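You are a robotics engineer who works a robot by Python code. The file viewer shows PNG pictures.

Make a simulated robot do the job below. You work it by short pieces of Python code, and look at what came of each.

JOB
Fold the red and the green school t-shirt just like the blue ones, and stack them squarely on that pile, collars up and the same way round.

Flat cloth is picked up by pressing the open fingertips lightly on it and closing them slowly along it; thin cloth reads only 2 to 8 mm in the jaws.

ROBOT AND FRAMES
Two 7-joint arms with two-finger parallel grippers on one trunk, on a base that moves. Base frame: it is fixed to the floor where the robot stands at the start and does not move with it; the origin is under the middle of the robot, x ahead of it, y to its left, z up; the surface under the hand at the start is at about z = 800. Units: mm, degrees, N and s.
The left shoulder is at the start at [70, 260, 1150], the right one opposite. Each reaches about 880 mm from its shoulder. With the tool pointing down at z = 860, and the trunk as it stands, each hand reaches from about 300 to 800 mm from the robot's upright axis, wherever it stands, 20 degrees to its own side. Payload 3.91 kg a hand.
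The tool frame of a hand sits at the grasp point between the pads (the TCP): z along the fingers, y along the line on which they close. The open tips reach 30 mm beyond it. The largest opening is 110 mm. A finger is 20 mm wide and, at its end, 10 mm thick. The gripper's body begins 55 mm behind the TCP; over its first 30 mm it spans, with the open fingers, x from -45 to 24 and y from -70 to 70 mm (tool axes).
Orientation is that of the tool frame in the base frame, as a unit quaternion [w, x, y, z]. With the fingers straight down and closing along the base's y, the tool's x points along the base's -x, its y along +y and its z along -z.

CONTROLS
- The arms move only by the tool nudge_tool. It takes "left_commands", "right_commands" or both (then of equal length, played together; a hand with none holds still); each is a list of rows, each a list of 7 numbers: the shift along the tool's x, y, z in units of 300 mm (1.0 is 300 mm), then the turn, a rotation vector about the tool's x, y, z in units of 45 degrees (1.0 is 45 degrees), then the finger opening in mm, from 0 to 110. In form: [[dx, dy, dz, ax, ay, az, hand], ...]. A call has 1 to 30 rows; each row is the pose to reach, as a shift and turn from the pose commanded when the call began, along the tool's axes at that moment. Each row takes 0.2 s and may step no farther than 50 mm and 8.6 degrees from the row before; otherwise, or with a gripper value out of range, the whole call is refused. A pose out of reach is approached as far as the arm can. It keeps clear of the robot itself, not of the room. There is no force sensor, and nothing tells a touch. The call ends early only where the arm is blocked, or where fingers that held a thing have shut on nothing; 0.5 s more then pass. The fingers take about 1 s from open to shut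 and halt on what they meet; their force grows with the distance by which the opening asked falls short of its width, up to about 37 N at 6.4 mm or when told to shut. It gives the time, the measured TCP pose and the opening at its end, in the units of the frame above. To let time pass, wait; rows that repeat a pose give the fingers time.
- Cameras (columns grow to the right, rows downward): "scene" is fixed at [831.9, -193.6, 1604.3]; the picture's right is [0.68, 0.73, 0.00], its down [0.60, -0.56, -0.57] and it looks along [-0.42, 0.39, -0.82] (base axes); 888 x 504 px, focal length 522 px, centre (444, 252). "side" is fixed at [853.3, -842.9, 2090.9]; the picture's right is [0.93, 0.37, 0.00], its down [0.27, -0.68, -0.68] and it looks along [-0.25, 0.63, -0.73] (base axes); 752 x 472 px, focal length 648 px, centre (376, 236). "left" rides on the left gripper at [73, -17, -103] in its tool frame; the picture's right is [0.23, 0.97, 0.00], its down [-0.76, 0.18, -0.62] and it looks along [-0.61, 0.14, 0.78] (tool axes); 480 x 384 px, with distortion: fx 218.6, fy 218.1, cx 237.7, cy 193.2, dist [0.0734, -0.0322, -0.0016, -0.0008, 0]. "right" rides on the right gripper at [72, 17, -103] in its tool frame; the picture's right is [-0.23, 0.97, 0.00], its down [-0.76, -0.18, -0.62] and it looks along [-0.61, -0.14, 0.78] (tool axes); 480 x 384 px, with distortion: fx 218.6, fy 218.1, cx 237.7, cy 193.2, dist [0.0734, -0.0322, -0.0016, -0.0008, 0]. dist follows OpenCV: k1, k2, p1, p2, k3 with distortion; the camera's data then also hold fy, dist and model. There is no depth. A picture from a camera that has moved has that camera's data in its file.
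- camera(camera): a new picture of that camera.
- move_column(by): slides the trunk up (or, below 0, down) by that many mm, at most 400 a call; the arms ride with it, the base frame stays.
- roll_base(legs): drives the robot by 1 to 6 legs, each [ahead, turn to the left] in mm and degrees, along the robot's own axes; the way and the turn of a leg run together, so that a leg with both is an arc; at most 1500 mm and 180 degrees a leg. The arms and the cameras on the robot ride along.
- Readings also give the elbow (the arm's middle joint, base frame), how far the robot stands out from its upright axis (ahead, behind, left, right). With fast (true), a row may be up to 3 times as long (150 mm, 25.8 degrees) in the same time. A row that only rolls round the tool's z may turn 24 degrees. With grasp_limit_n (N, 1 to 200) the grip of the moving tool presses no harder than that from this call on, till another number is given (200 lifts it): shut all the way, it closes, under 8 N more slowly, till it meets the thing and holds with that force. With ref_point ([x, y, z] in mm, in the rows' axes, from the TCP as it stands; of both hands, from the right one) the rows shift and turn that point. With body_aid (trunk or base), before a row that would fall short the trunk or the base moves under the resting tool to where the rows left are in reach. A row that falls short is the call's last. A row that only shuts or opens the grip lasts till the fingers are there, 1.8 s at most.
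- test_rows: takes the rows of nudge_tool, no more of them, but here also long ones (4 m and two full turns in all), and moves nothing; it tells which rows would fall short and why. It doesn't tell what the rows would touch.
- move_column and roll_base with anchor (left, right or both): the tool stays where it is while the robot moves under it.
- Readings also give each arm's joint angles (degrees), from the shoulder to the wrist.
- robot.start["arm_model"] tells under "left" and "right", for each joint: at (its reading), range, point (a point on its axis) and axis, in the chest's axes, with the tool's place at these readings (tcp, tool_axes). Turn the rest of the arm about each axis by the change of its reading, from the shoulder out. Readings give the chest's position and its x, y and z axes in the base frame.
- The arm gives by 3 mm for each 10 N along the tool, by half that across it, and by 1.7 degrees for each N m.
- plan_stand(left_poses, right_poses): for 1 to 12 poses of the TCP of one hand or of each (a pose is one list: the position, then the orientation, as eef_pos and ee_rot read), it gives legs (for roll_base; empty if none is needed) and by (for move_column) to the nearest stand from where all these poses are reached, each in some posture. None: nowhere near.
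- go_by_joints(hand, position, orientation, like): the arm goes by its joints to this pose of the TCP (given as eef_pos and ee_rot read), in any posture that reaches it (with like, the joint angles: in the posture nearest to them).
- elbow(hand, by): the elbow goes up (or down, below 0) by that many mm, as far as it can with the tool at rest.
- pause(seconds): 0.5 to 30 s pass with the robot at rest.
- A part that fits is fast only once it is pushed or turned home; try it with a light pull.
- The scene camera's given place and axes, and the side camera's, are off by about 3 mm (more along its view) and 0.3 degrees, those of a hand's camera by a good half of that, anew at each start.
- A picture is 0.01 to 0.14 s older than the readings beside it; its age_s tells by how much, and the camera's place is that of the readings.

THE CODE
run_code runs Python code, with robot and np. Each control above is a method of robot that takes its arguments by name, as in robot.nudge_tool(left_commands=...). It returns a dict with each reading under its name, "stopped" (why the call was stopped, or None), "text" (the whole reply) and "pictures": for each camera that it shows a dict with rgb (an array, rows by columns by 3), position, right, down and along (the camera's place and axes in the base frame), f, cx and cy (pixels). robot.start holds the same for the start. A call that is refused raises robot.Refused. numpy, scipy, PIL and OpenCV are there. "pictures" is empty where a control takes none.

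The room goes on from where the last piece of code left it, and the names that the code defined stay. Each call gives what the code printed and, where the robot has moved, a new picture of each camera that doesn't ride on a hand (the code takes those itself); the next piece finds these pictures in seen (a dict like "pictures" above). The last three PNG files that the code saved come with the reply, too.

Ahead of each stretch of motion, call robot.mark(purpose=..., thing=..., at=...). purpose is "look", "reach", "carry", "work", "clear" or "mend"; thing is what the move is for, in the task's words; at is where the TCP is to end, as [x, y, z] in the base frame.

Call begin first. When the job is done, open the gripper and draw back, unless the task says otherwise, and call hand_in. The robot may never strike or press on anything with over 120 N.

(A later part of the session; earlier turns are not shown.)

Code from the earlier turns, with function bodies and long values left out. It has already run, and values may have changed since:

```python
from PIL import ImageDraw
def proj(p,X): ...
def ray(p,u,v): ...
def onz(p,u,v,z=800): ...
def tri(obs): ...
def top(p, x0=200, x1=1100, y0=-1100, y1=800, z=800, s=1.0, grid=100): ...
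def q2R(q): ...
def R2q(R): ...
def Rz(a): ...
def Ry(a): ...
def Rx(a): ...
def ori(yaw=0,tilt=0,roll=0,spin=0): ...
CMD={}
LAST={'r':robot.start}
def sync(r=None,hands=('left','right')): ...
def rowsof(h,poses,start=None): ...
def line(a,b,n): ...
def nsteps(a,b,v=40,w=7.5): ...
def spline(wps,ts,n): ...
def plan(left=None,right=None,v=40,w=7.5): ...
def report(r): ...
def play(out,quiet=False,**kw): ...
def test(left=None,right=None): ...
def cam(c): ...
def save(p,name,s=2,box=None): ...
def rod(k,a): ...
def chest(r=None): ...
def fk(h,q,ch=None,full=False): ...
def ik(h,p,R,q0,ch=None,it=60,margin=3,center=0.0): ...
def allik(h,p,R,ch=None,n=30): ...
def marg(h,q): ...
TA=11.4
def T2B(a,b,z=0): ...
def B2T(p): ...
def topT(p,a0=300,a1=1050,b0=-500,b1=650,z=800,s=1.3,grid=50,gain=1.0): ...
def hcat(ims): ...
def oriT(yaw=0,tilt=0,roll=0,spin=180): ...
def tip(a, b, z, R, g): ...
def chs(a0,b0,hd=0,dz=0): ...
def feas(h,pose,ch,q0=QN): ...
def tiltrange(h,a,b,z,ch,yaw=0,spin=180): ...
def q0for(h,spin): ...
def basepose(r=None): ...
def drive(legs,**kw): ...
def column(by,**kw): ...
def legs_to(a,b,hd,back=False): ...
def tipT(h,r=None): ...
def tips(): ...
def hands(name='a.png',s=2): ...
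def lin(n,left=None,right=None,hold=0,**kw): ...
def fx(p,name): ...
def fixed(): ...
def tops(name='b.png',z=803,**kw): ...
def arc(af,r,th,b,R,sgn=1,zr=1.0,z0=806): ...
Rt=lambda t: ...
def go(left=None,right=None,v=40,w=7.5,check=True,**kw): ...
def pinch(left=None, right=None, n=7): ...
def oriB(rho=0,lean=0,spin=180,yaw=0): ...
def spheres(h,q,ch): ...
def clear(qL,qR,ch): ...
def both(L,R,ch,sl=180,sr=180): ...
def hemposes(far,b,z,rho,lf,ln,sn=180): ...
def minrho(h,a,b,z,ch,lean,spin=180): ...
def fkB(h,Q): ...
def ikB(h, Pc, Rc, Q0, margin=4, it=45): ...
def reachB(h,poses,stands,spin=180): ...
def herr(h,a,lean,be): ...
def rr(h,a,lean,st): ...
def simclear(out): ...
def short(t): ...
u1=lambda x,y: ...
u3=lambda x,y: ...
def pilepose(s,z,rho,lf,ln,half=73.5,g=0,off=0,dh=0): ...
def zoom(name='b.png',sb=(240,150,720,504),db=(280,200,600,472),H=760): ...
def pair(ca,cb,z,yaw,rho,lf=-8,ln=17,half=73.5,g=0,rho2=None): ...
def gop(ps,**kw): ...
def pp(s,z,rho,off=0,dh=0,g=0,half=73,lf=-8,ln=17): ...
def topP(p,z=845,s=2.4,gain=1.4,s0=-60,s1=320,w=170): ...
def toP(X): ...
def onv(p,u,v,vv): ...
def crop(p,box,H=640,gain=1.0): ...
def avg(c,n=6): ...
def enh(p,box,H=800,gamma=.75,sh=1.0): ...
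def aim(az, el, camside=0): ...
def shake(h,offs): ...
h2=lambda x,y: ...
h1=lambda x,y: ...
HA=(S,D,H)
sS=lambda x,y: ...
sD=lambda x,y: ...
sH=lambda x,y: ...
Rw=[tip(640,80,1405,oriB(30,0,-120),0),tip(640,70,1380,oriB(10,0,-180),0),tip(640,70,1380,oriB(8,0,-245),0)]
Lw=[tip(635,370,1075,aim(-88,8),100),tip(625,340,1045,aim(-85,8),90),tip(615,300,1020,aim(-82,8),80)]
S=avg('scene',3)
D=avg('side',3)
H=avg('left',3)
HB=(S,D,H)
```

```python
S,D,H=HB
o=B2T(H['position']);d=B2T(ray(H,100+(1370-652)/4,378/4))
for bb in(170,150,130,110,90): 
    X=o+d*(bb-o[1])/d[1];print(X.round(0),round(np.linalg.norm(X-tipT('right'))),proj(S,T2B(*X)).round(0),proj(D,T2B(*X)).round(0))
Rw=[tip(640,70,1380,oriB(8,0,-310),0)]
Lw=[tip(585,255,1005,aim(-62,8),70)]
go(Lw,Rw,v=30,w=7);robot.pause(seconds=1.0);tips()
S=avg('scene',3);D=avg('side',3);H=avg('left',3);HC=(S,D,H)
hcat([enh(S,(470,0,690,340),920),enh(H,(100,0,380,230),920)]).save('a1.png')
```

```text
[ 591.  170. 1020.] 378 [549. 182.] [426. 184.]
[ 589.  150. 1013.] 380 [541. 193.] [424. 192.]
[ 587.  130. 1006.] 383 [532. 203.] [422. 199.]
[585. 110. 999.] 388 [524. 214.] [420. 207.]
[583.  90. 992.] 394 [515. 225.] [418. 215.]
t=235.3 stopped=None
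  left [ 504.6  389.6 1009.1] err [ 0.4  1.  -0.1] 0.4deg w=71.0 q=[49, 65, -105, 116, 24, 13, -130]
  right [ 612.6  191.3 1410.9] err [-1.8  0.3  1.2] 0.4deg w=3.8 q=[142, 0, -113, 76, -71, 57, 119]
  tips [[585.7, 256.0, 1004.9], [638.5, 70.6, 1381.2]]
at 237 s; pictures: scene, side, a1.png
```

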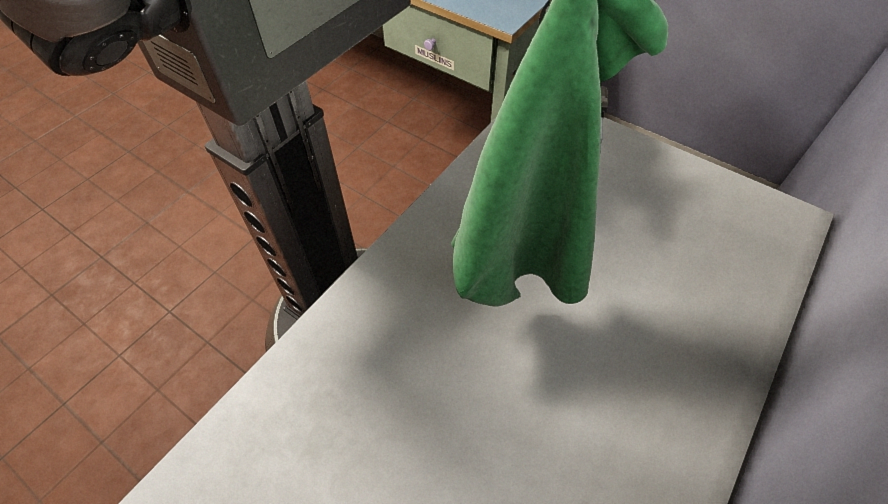

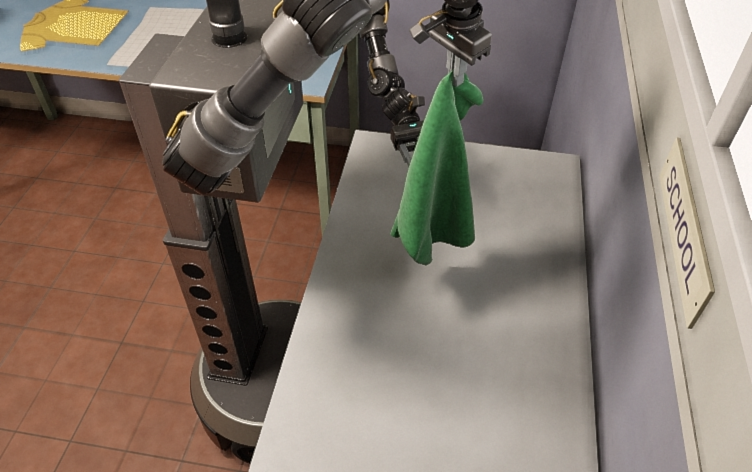

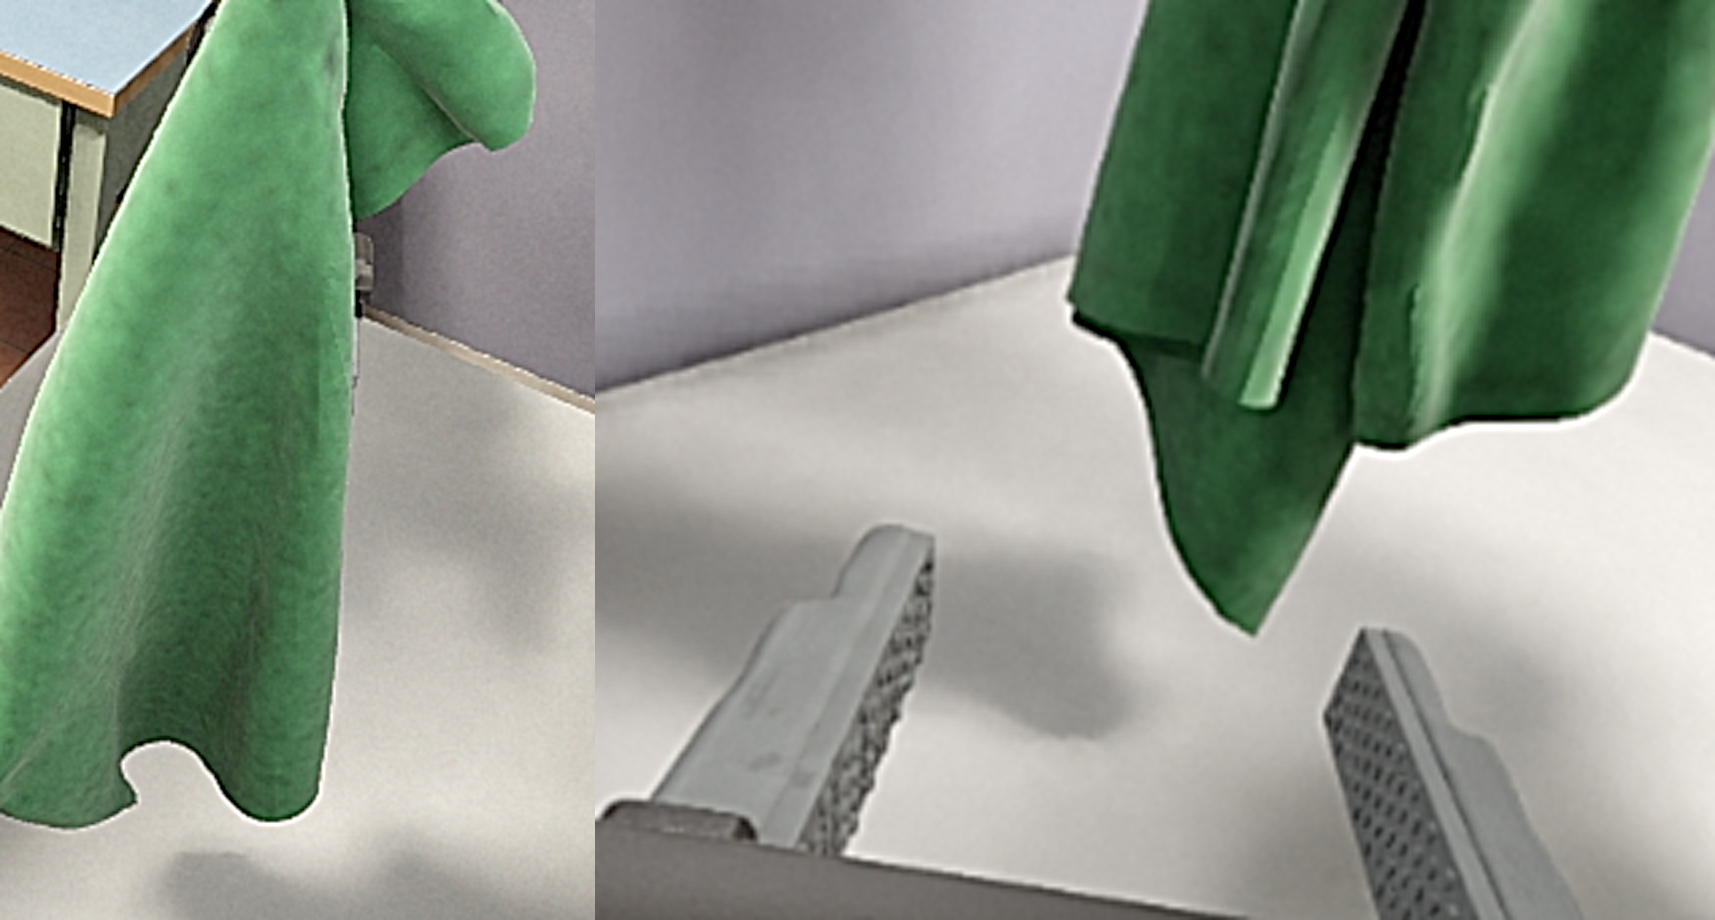

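```python
S,D,H=HC
u0,v0=100+(1265-595)/4-.4,405/4-.4
o=B2T(H['position']);d=B2T(ray(H,u0,v0))
for zz in(1025,1015,1005,995):
    X=o+d*(zz-o[2])/d[2];print(X.round(0),round(np.linalg.norm(X-tipT('right'))))
X=o+d*(1010-o[2])/d[2]
az=-70;f=np.array([np.cos(np.radians(az)),np.sin(np.radians(az)),0])
T=X-60*f+[0,0,18]
go(left=[tip(*T,aim(az,8),56)],v=25);tips()
H=avg('left',3);HD=H
enh(H,(100,0,380,230),920).save('a1.png')
```

```text
[ 595.  204. 1025.] 383
[ 602.  180. 1015.] 384
[ 610.  155. 1005.] 387
[617. 131. 995.] 392
t=237.8 stopped=None
  left [ 515.1  360.8 1032.4] err [0.8 0.2 0.2] 0.4deg w=56.0 q=[54, 63, -104, 117, 16, 16, -128]
  right [ 613.6  190.7 1410.5] err [-0.8 -0.3  0.8] 0.5deg w=3.8 q=[142, 0, -113, 76, -71, 57, 119]
  tips [[586.5, 224.0, 1028.2], [639.3, 69.8, 1380.8]]
at 239 s; pictures: scene, side, a1.png
```

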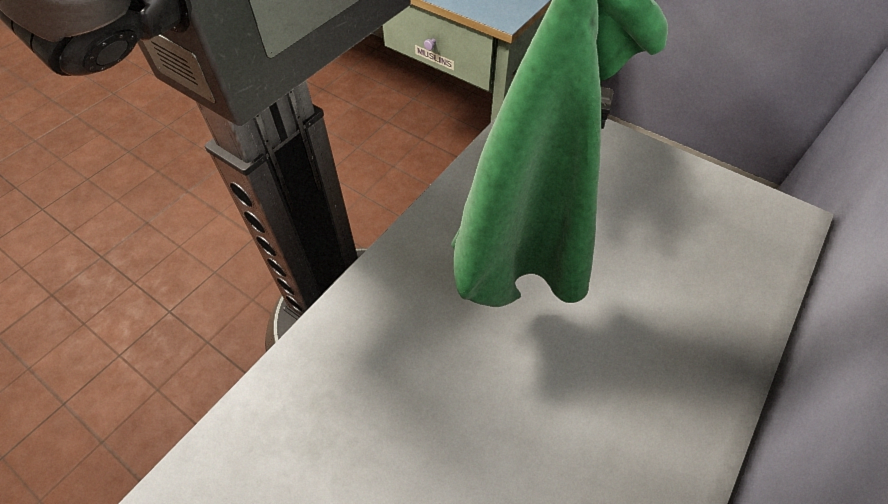

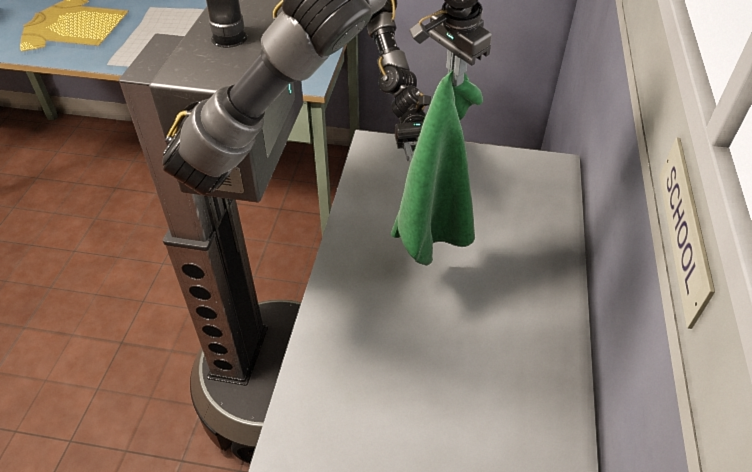

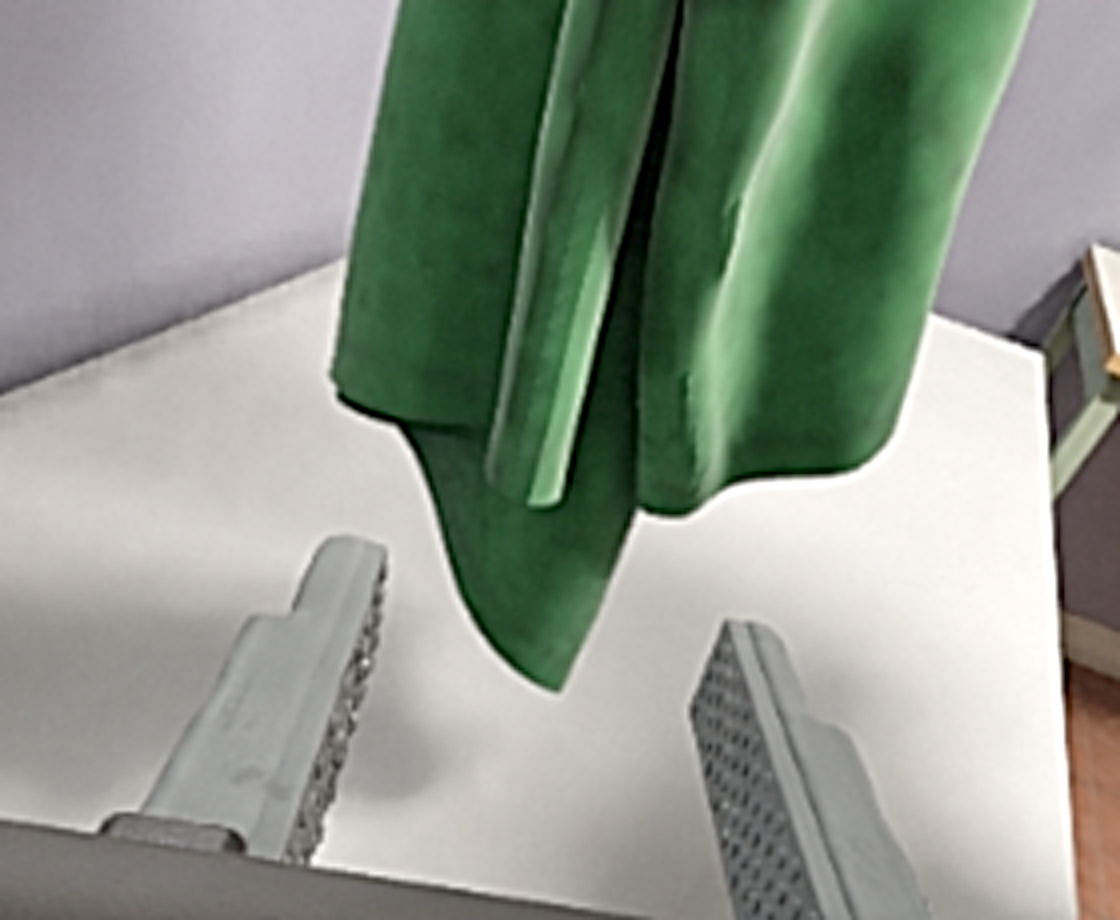

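```python
print(tips())
print(tri([(HC[2],267.1,100.9),(HD,235.9,125.4)]))
```

```text
tips [[586.5, 224.0, 1028.2], [639.3, 69.8, 1380.8]]
None
(array([581.69694134, 246.55160001, 992.93107625]), [array([-0.4, -0. ]), array([0.3, 0. ])])
at 239 s; pictures: none, as the robot has not moved
```

```python
X=tri([(HC[2],267.1,100.9),(HD,235.9,125.4)])[0];print(B2T(X))
pl=avg('left');prr=avg('right')
S,D=fixed()
def mark(p,Xs,box,H=760):
    im=enh(p,box,H);k=H/(box[3]-box[1]);d=ImageDraw.Draw(im)
    for X in Xs:
        u,v=proj(p,X);u=(u-box[0])*k;v=(v-box[1])*k
        if np.isfinite(u): d.ellipse([u-5,v-5,u+5,v+5],outline=(255,0,0))
    return im
hcat([mark(pl,[X],(0,0,480,384)),mark(prr,[X],(0,0,480,384))]).save('a.png')
hcat([mark(S,[X],(380,0,888,400)),mark(D,[X],(250,60,650,400))]).save('b.png')
print(np.linalg.norm(B2T(X)-np.array(tipT('right'))))
print(HC[2]['position'],HD['position'])
```

```text
[618.95347748 126.71075622 992.93107625]
392.5389822809169
[ 459.5  472.3 1094.7] [ 480.7  450.  1118.1]
at 239 s; pictures: a.png, b.png
```

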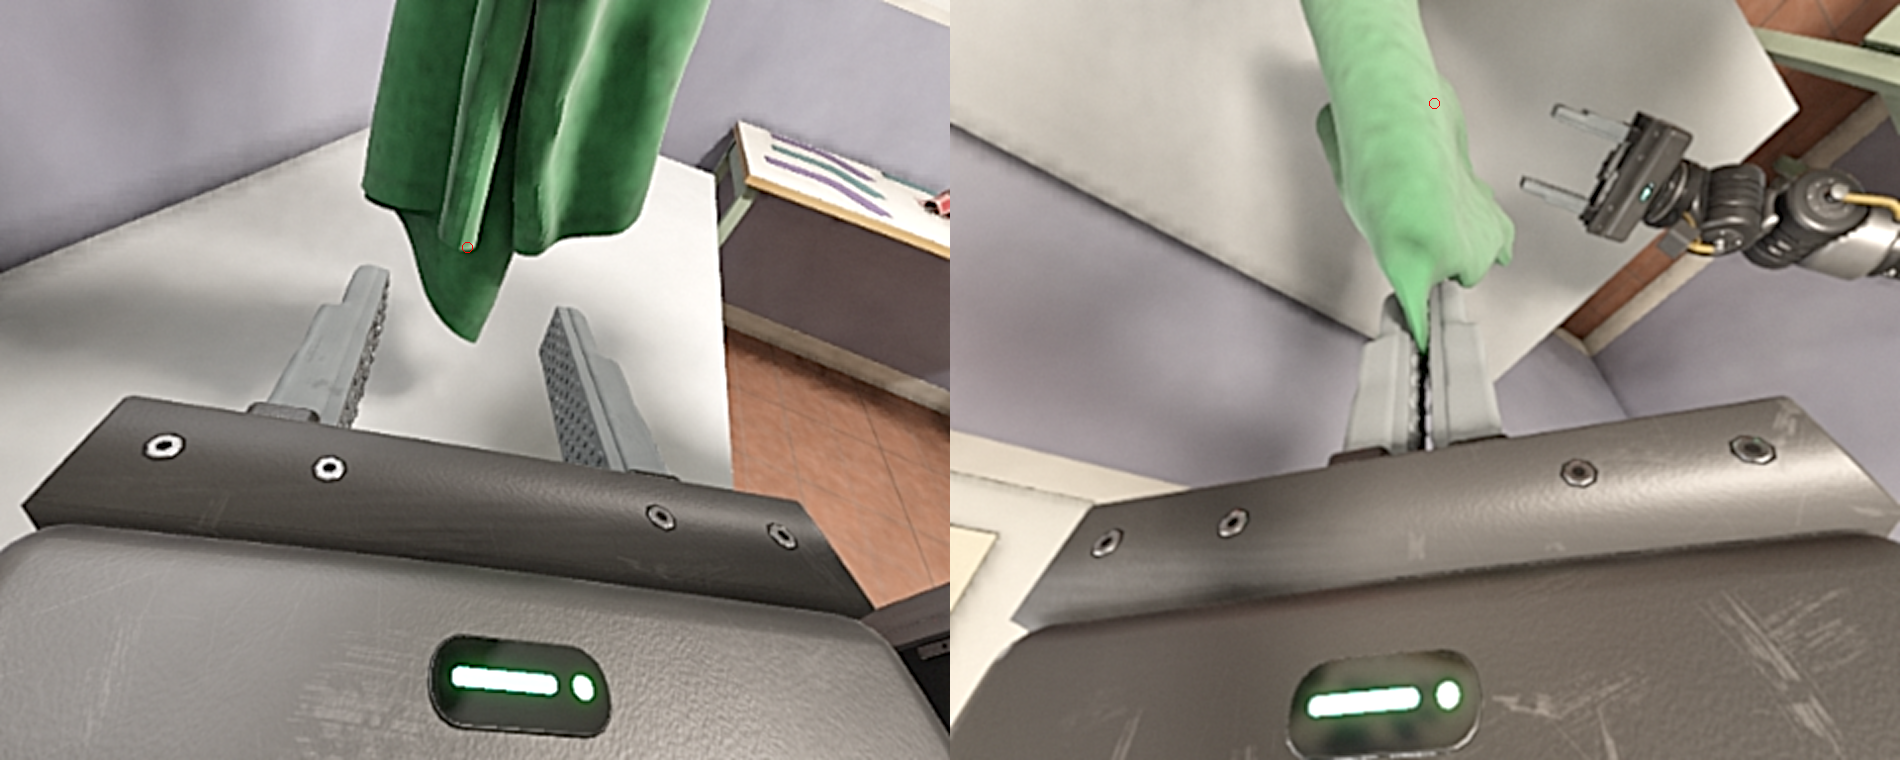

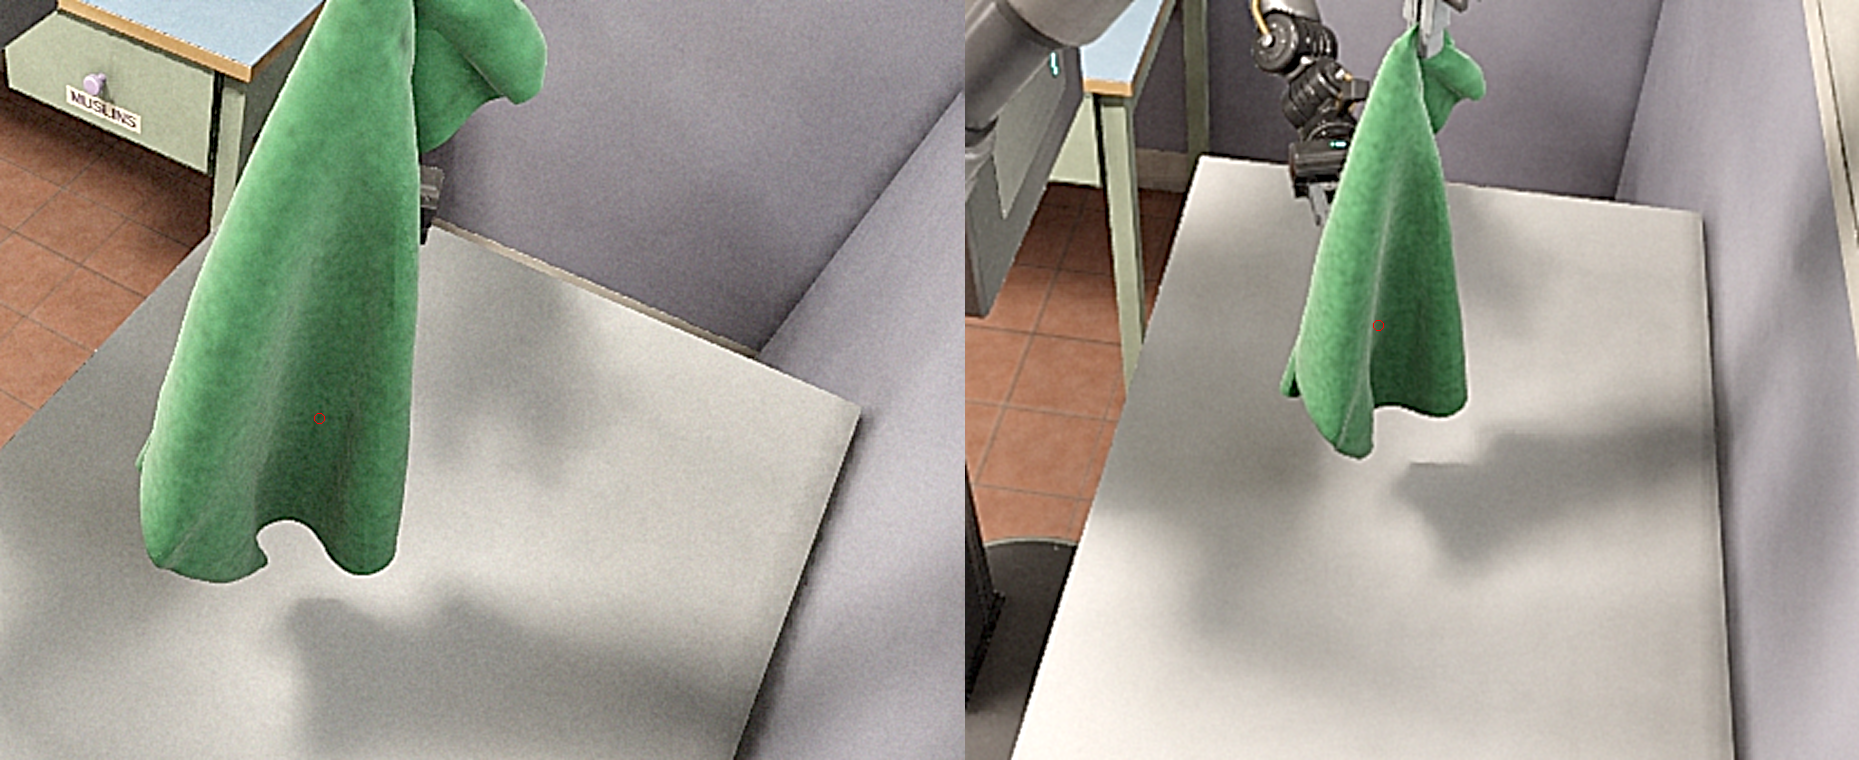

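```python
Rl=aim(-70,8);f=Rz(-TA)@Rl[:,2]
C=np.array([619,126.7,993+14])
robot.mark(purpose='reach',thing='hem corner of the green t-shirt',at=list(T2B(*(C+5*f))))
r=go(left=[tip(*(C-30*f),Rl,48)],v=30)
print(tips())
HE=avg('left');prr=avg('right')
hcat([enh(HE,(140,20,360,240),800),enh(prr,(120,0,400,240),800)]).save('a.png')
print(proj(HE,X))
```

```text
t=239.8 stopped=None
  left [ 551.6  297.8 1015.7] err [0.8 0.5 0.3] 0.5deg w=47.9 q=[54, 51, -104, 113, 17, 8, -127]
  right [ 612.7  191.2 1410.9] err [-1.7  0.2  1.2] 0.5deg w=3.8 q=[142, 0, -113, 76, -71, 58, 119]
  tips [[609.8, 155.0, 1011.6], [638.5, 70.4, 1381.2]]
None
[235.70210818 152.29575992]
at 241 s; pictures: scene, side, a.png
```

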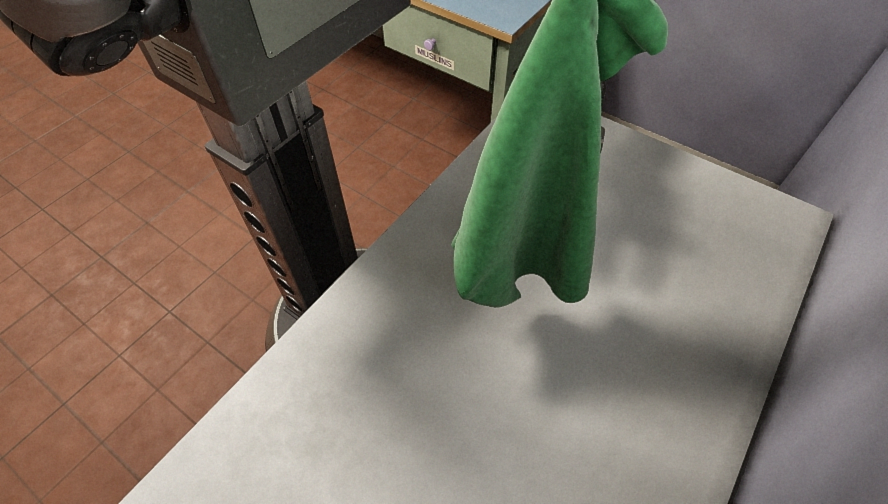

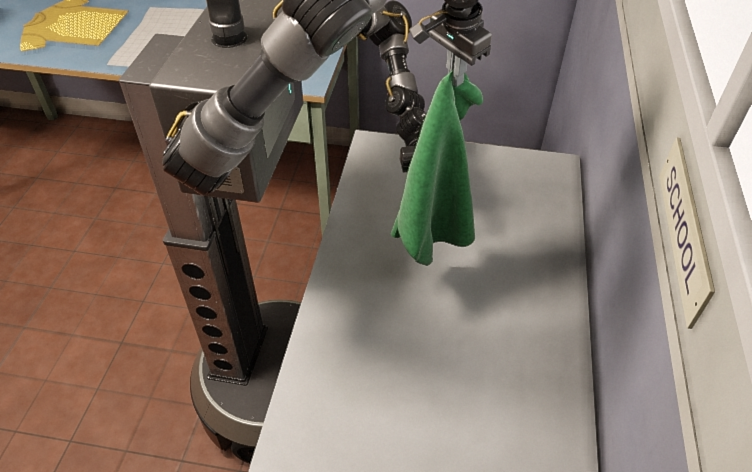

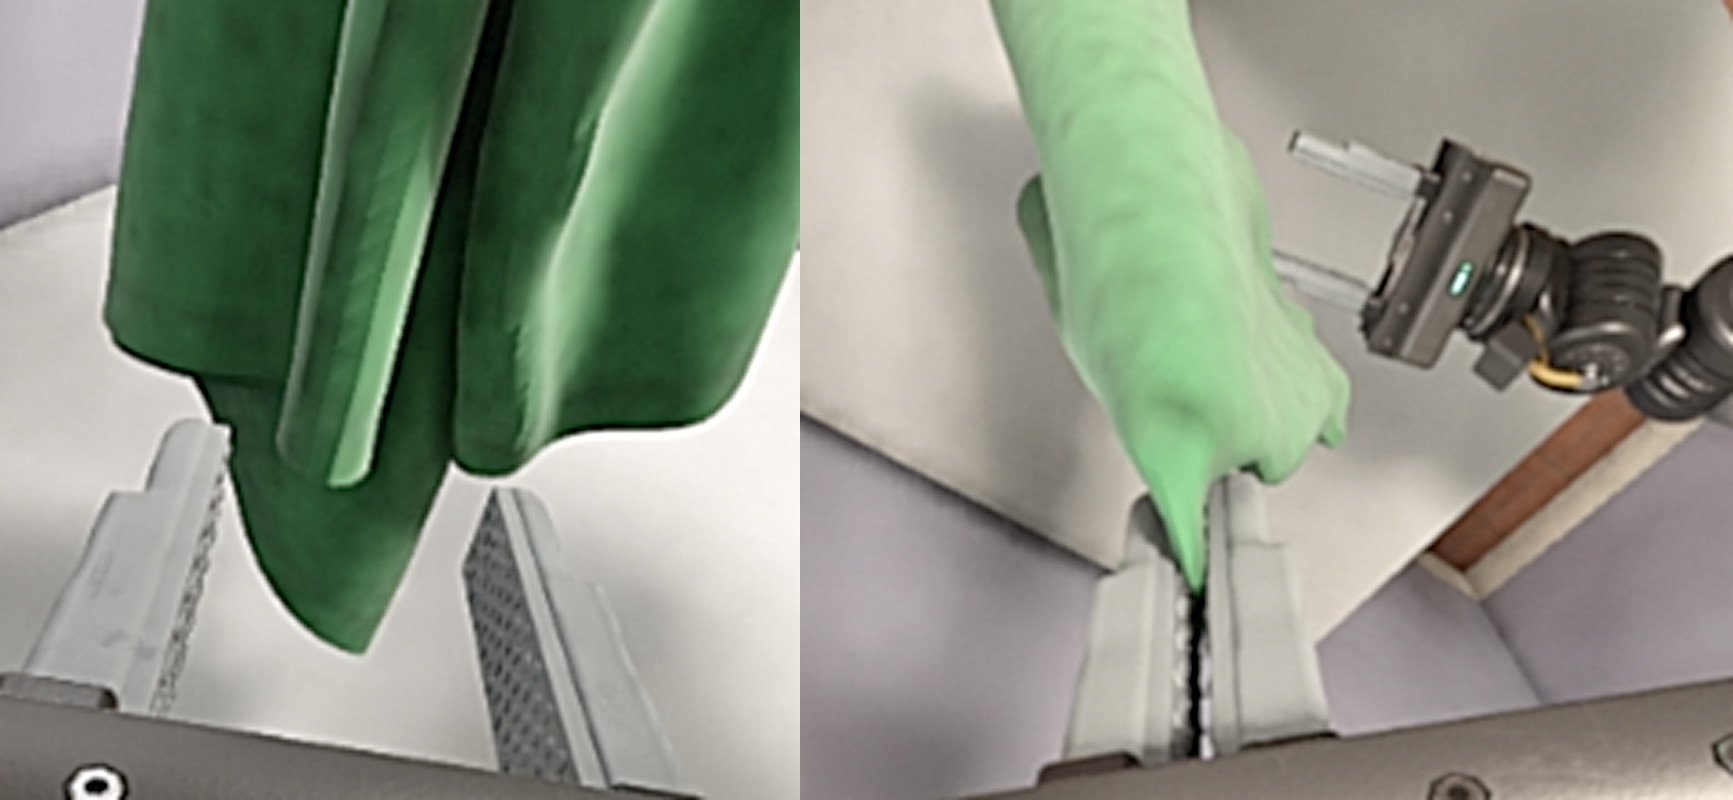

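```python
X,res=tri([(HC[2],267.1,100.9),(HD,235.9,125.4),(HE,234.6,153.4)]);print(B2T(X),res)
X2,res=tri([(HD,235.9,125.4),(HE,234.6,153.4)]);print(B2T(X2),res)
# sleeve B lower point
X3,res=tri([(HD,266,128.5),(HE,274,150)]);print(B2T(X3),res)
t=np.array(tipT('left'));Rt_=Rz(-TA)@CMD['left'][1]
for Y in (X,X2,X3): print(Rt_.T@(B2T(Y)-t))
hcat([enh(HD,(160,40,340,200),800),enh(HE,(160,40,340,200),800)]).save('a.png')
```

```text
[618.26726869 130.06505841 994.37741714] [array([-0.6, -0.2]), array([0.1, 0.3]), array([ 0.7, -0.2])]
[617.72191174 133.62915171 996.62757946] [array([-0.2,  0. ]), array([ 0.3, -0. ])]
[592.74469026  67.93732726 973.23757495] [array([ 0.3, -0.1]), array([-0.3,  0.1])]
[-13.38934272   0.56109566  28.45951255]
[-11.65314971  -0.14542815  24.6450842 ]
[-27.41326755  45.79340978  80.57013726]
at 241 s; pictures: a.png
```

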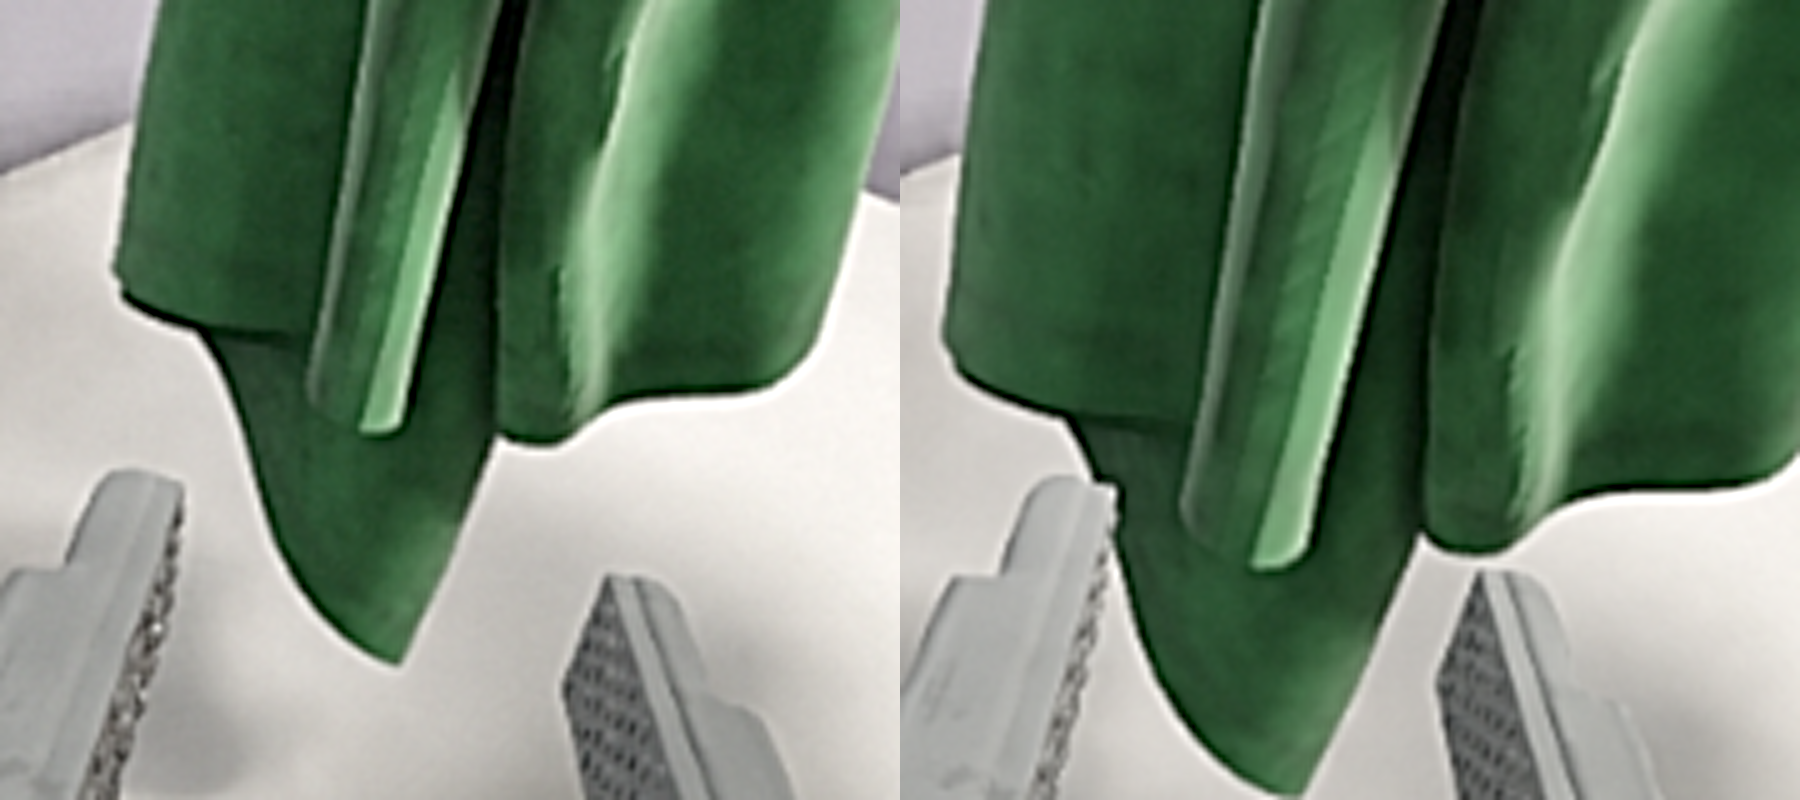

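```python
p,R,g=CMD['left']
q=p+R@np.array([0,-2,51])
robot.mark(purpose='reach',thing='hem corner of the green t-shirt',at=list(q))
lin(4,left=(q,R,44))
HF=cam('left')
lin(1,left=(q,R,0),hold=1)
HG=avg('left');prr=avg('right')
hcat([enh(HF,(140,60,340,260),700),enh(HG,(140,60,340,260),700),enh(prr,(180,0,380,200),700)]).save('a.png')
```

```text
t=242.4 stopped=None
  left [ 579.5  256.1 1008.2] err [ 0.7  0.9 -0.1] 0.5deg w=45.1 q=[54, 44, -102, 108, 16, 5, -126]
  right [ 612.9  191.1 1410.8] err [-1.5  0.1  1.1] 0.5deg w=3.8 q=[142, 0, -113, 76, -71, 58, 119]
t=244.1 stopped=None
  left [ 578.9  255.8 1008.1] err [ 0.1  0.6 -0.2] 0.5deg w=2.4 q=[54, 44, -102, 109, 16, 5, -126]
  right [ 612.8  191.2 1410.8] err [-1.6  0.2  1.1] 0.5deg w=3.8 q=[142, 0, -113, 76, -71, 58, 119]
at 244 s; pictures: scene, side
```

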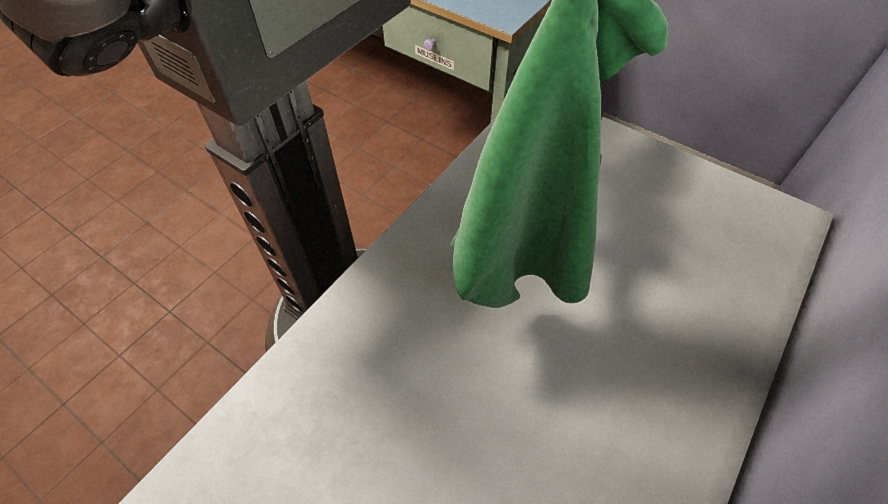

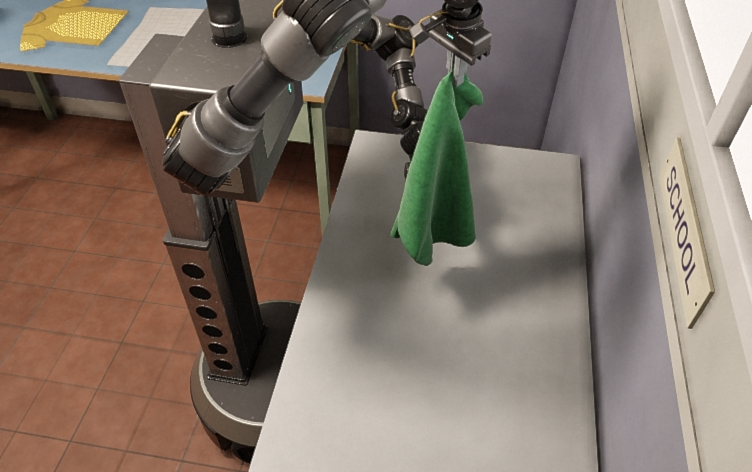

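View a.png

```text
The path a.png is not an absolute path, it should start with `/`. Maybe you meant /a.png?
```

```python
hcat([enh(HF,(140,60,340,260),650),enh(HG,(140,60,340,260),650),enh(prr,(180,0,380,200),650)]).save('c.png')
import os;print(os.getcwd())
```

```text
/workdir/runs/start0
at 244 s; pictures: c.png
```

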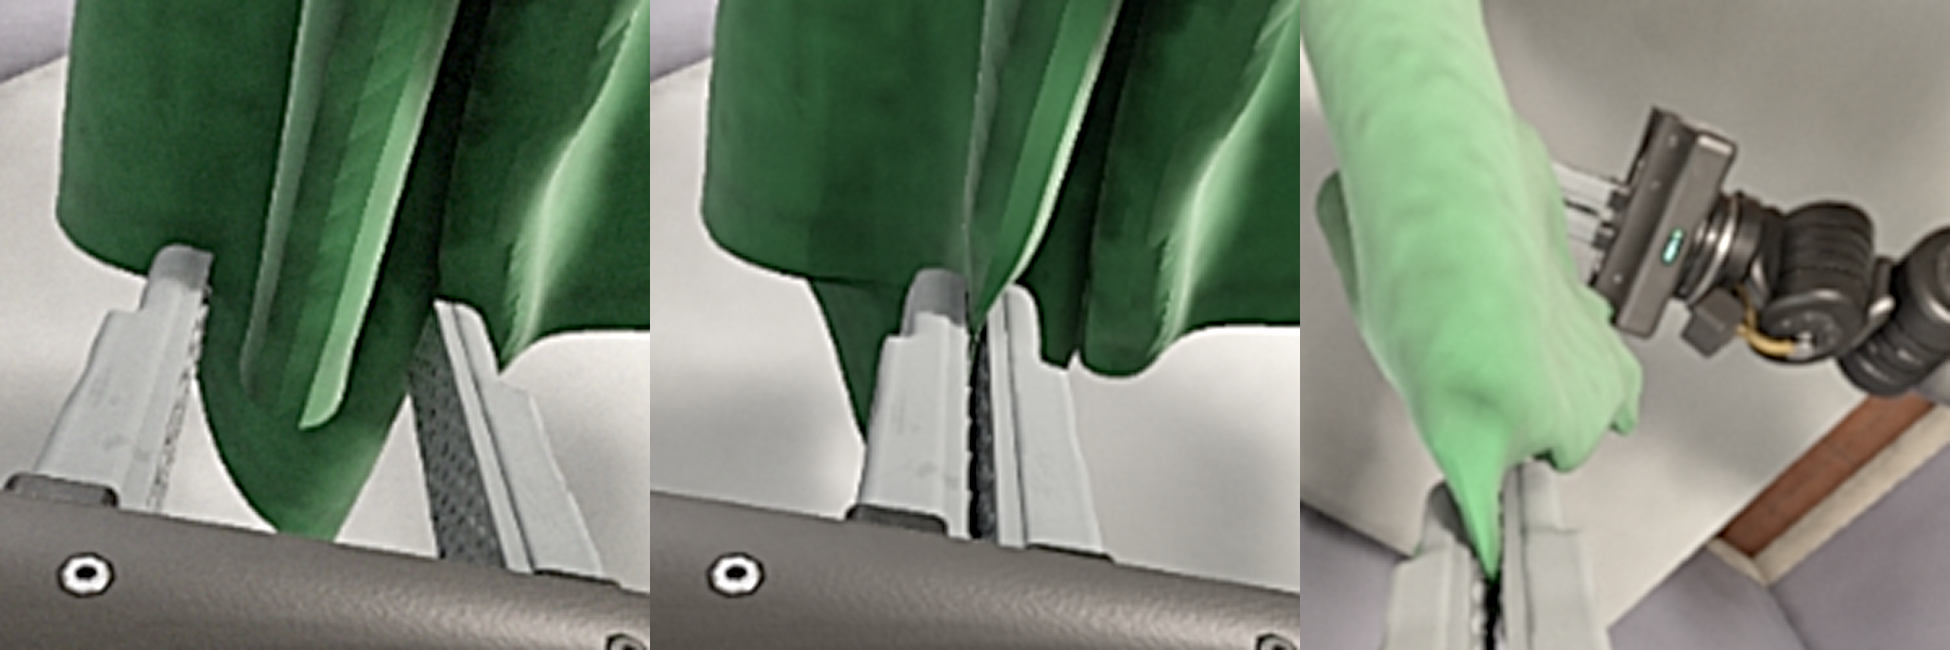

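```python
R0t=np.array(tipT('right'));L0t=np.array(tipT('left'));print(R0t,L0t)
def spreadpath(Rend,Lend=410,elend=72,spinend=-270,rho=20,n=5):
    Ls=[];Rs=[]
    for t in np.linspace(0,1,n+1)[1:]:
        r=R0t+(np.array(Rend)-R0t)*t
        ph=np.radians(5.7+(90-5.7)*t);L=380+(Lend-380)*t**2
        l=r+np.array([(L0t[0]-R0t[0])*(1-t),L*np.sin(ph),-L*np.cos(ph)])
        Ls.append(tip(*l,aim(-70-20*t,8+(elend-8)*t),0));Rs.append(tip(*r,oriB(8+(rho-8)*t,0,-310+(spinend+310)*t),0))
    return Ls,Rs
Ls,Rs=spreadpath((640,-130,1315),Lend=400)
out=plan(Ls,Rs,40,7.5);print(len(out['left']))
print(simclear(out))
n=len(out['left']);print(robot.test_rows(**{h+'_commands':rowsof(h,out[h]) for h in out})['text'])
```

```text
[ 638.63519739   70.41492783 1381.08337307] [ 628.1606437   108.39319832 1003.9613562 ]
11
  clearance arms 307 chest 85 ik err 0
[[307  85   0]
 [314  95   0]
 [320 106   0]
 [325 115   0]
 [332 124   0]
 [336 133   0]
 [341 140   0]
 [347 147   0]
 [346 153   0]
 [341 159   0]
 [336 160   0]]
every row is in reach
at 244 s; pictures: scene, side
```

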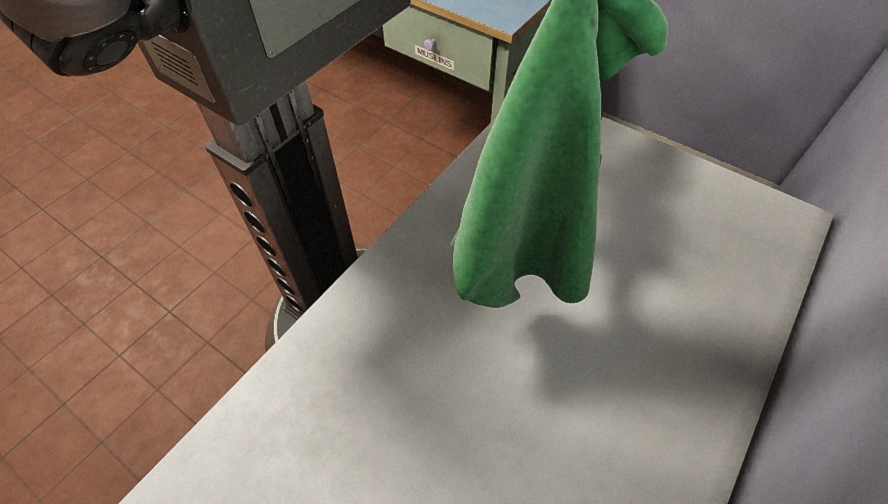

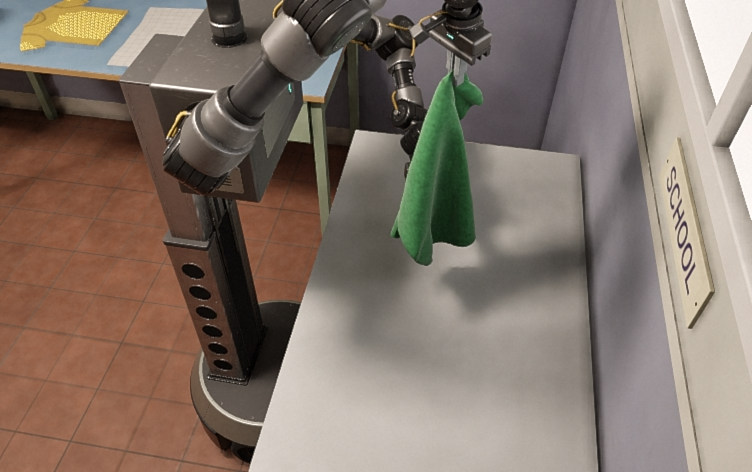

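```python
Ls,Rs=spreadpath((640,-105,1320),Lend=388,rho=15)
robot.mark(purpose='work',thing='spread out the green t-shirt',at=list(Ls[-1][0]))
go(left=Ls,right=Rs,v=32)
pl=avg('left');prr=avg('right')
hcat([enh(pl,(0,0,480,384),720),enh(prr,(0,0,480,384),720)]).save('a.png')
S,D=avg('scene'),avg('side')
hcat([enh(S,(250,0,800,440),760),enh(D,(280,20,600,380),760)]).save('b.png')
```

```text
t=247.5 stopped=None
  left [ 570.3  410.9 1350.2] err [ 0.7 -2.1  1.7] 0.4deg w=2.4 q=[137, 36, -113, 101, -70, 45, -108]
  right [ 647.5   13.7 1349.8] err [-2.2 -2.3  0.8] 0.5deg w=3.8 q=[142, 29, -122, 102, -58, 48, 79]
at 249 s; pictures: scene, side, a.png, b.png
```

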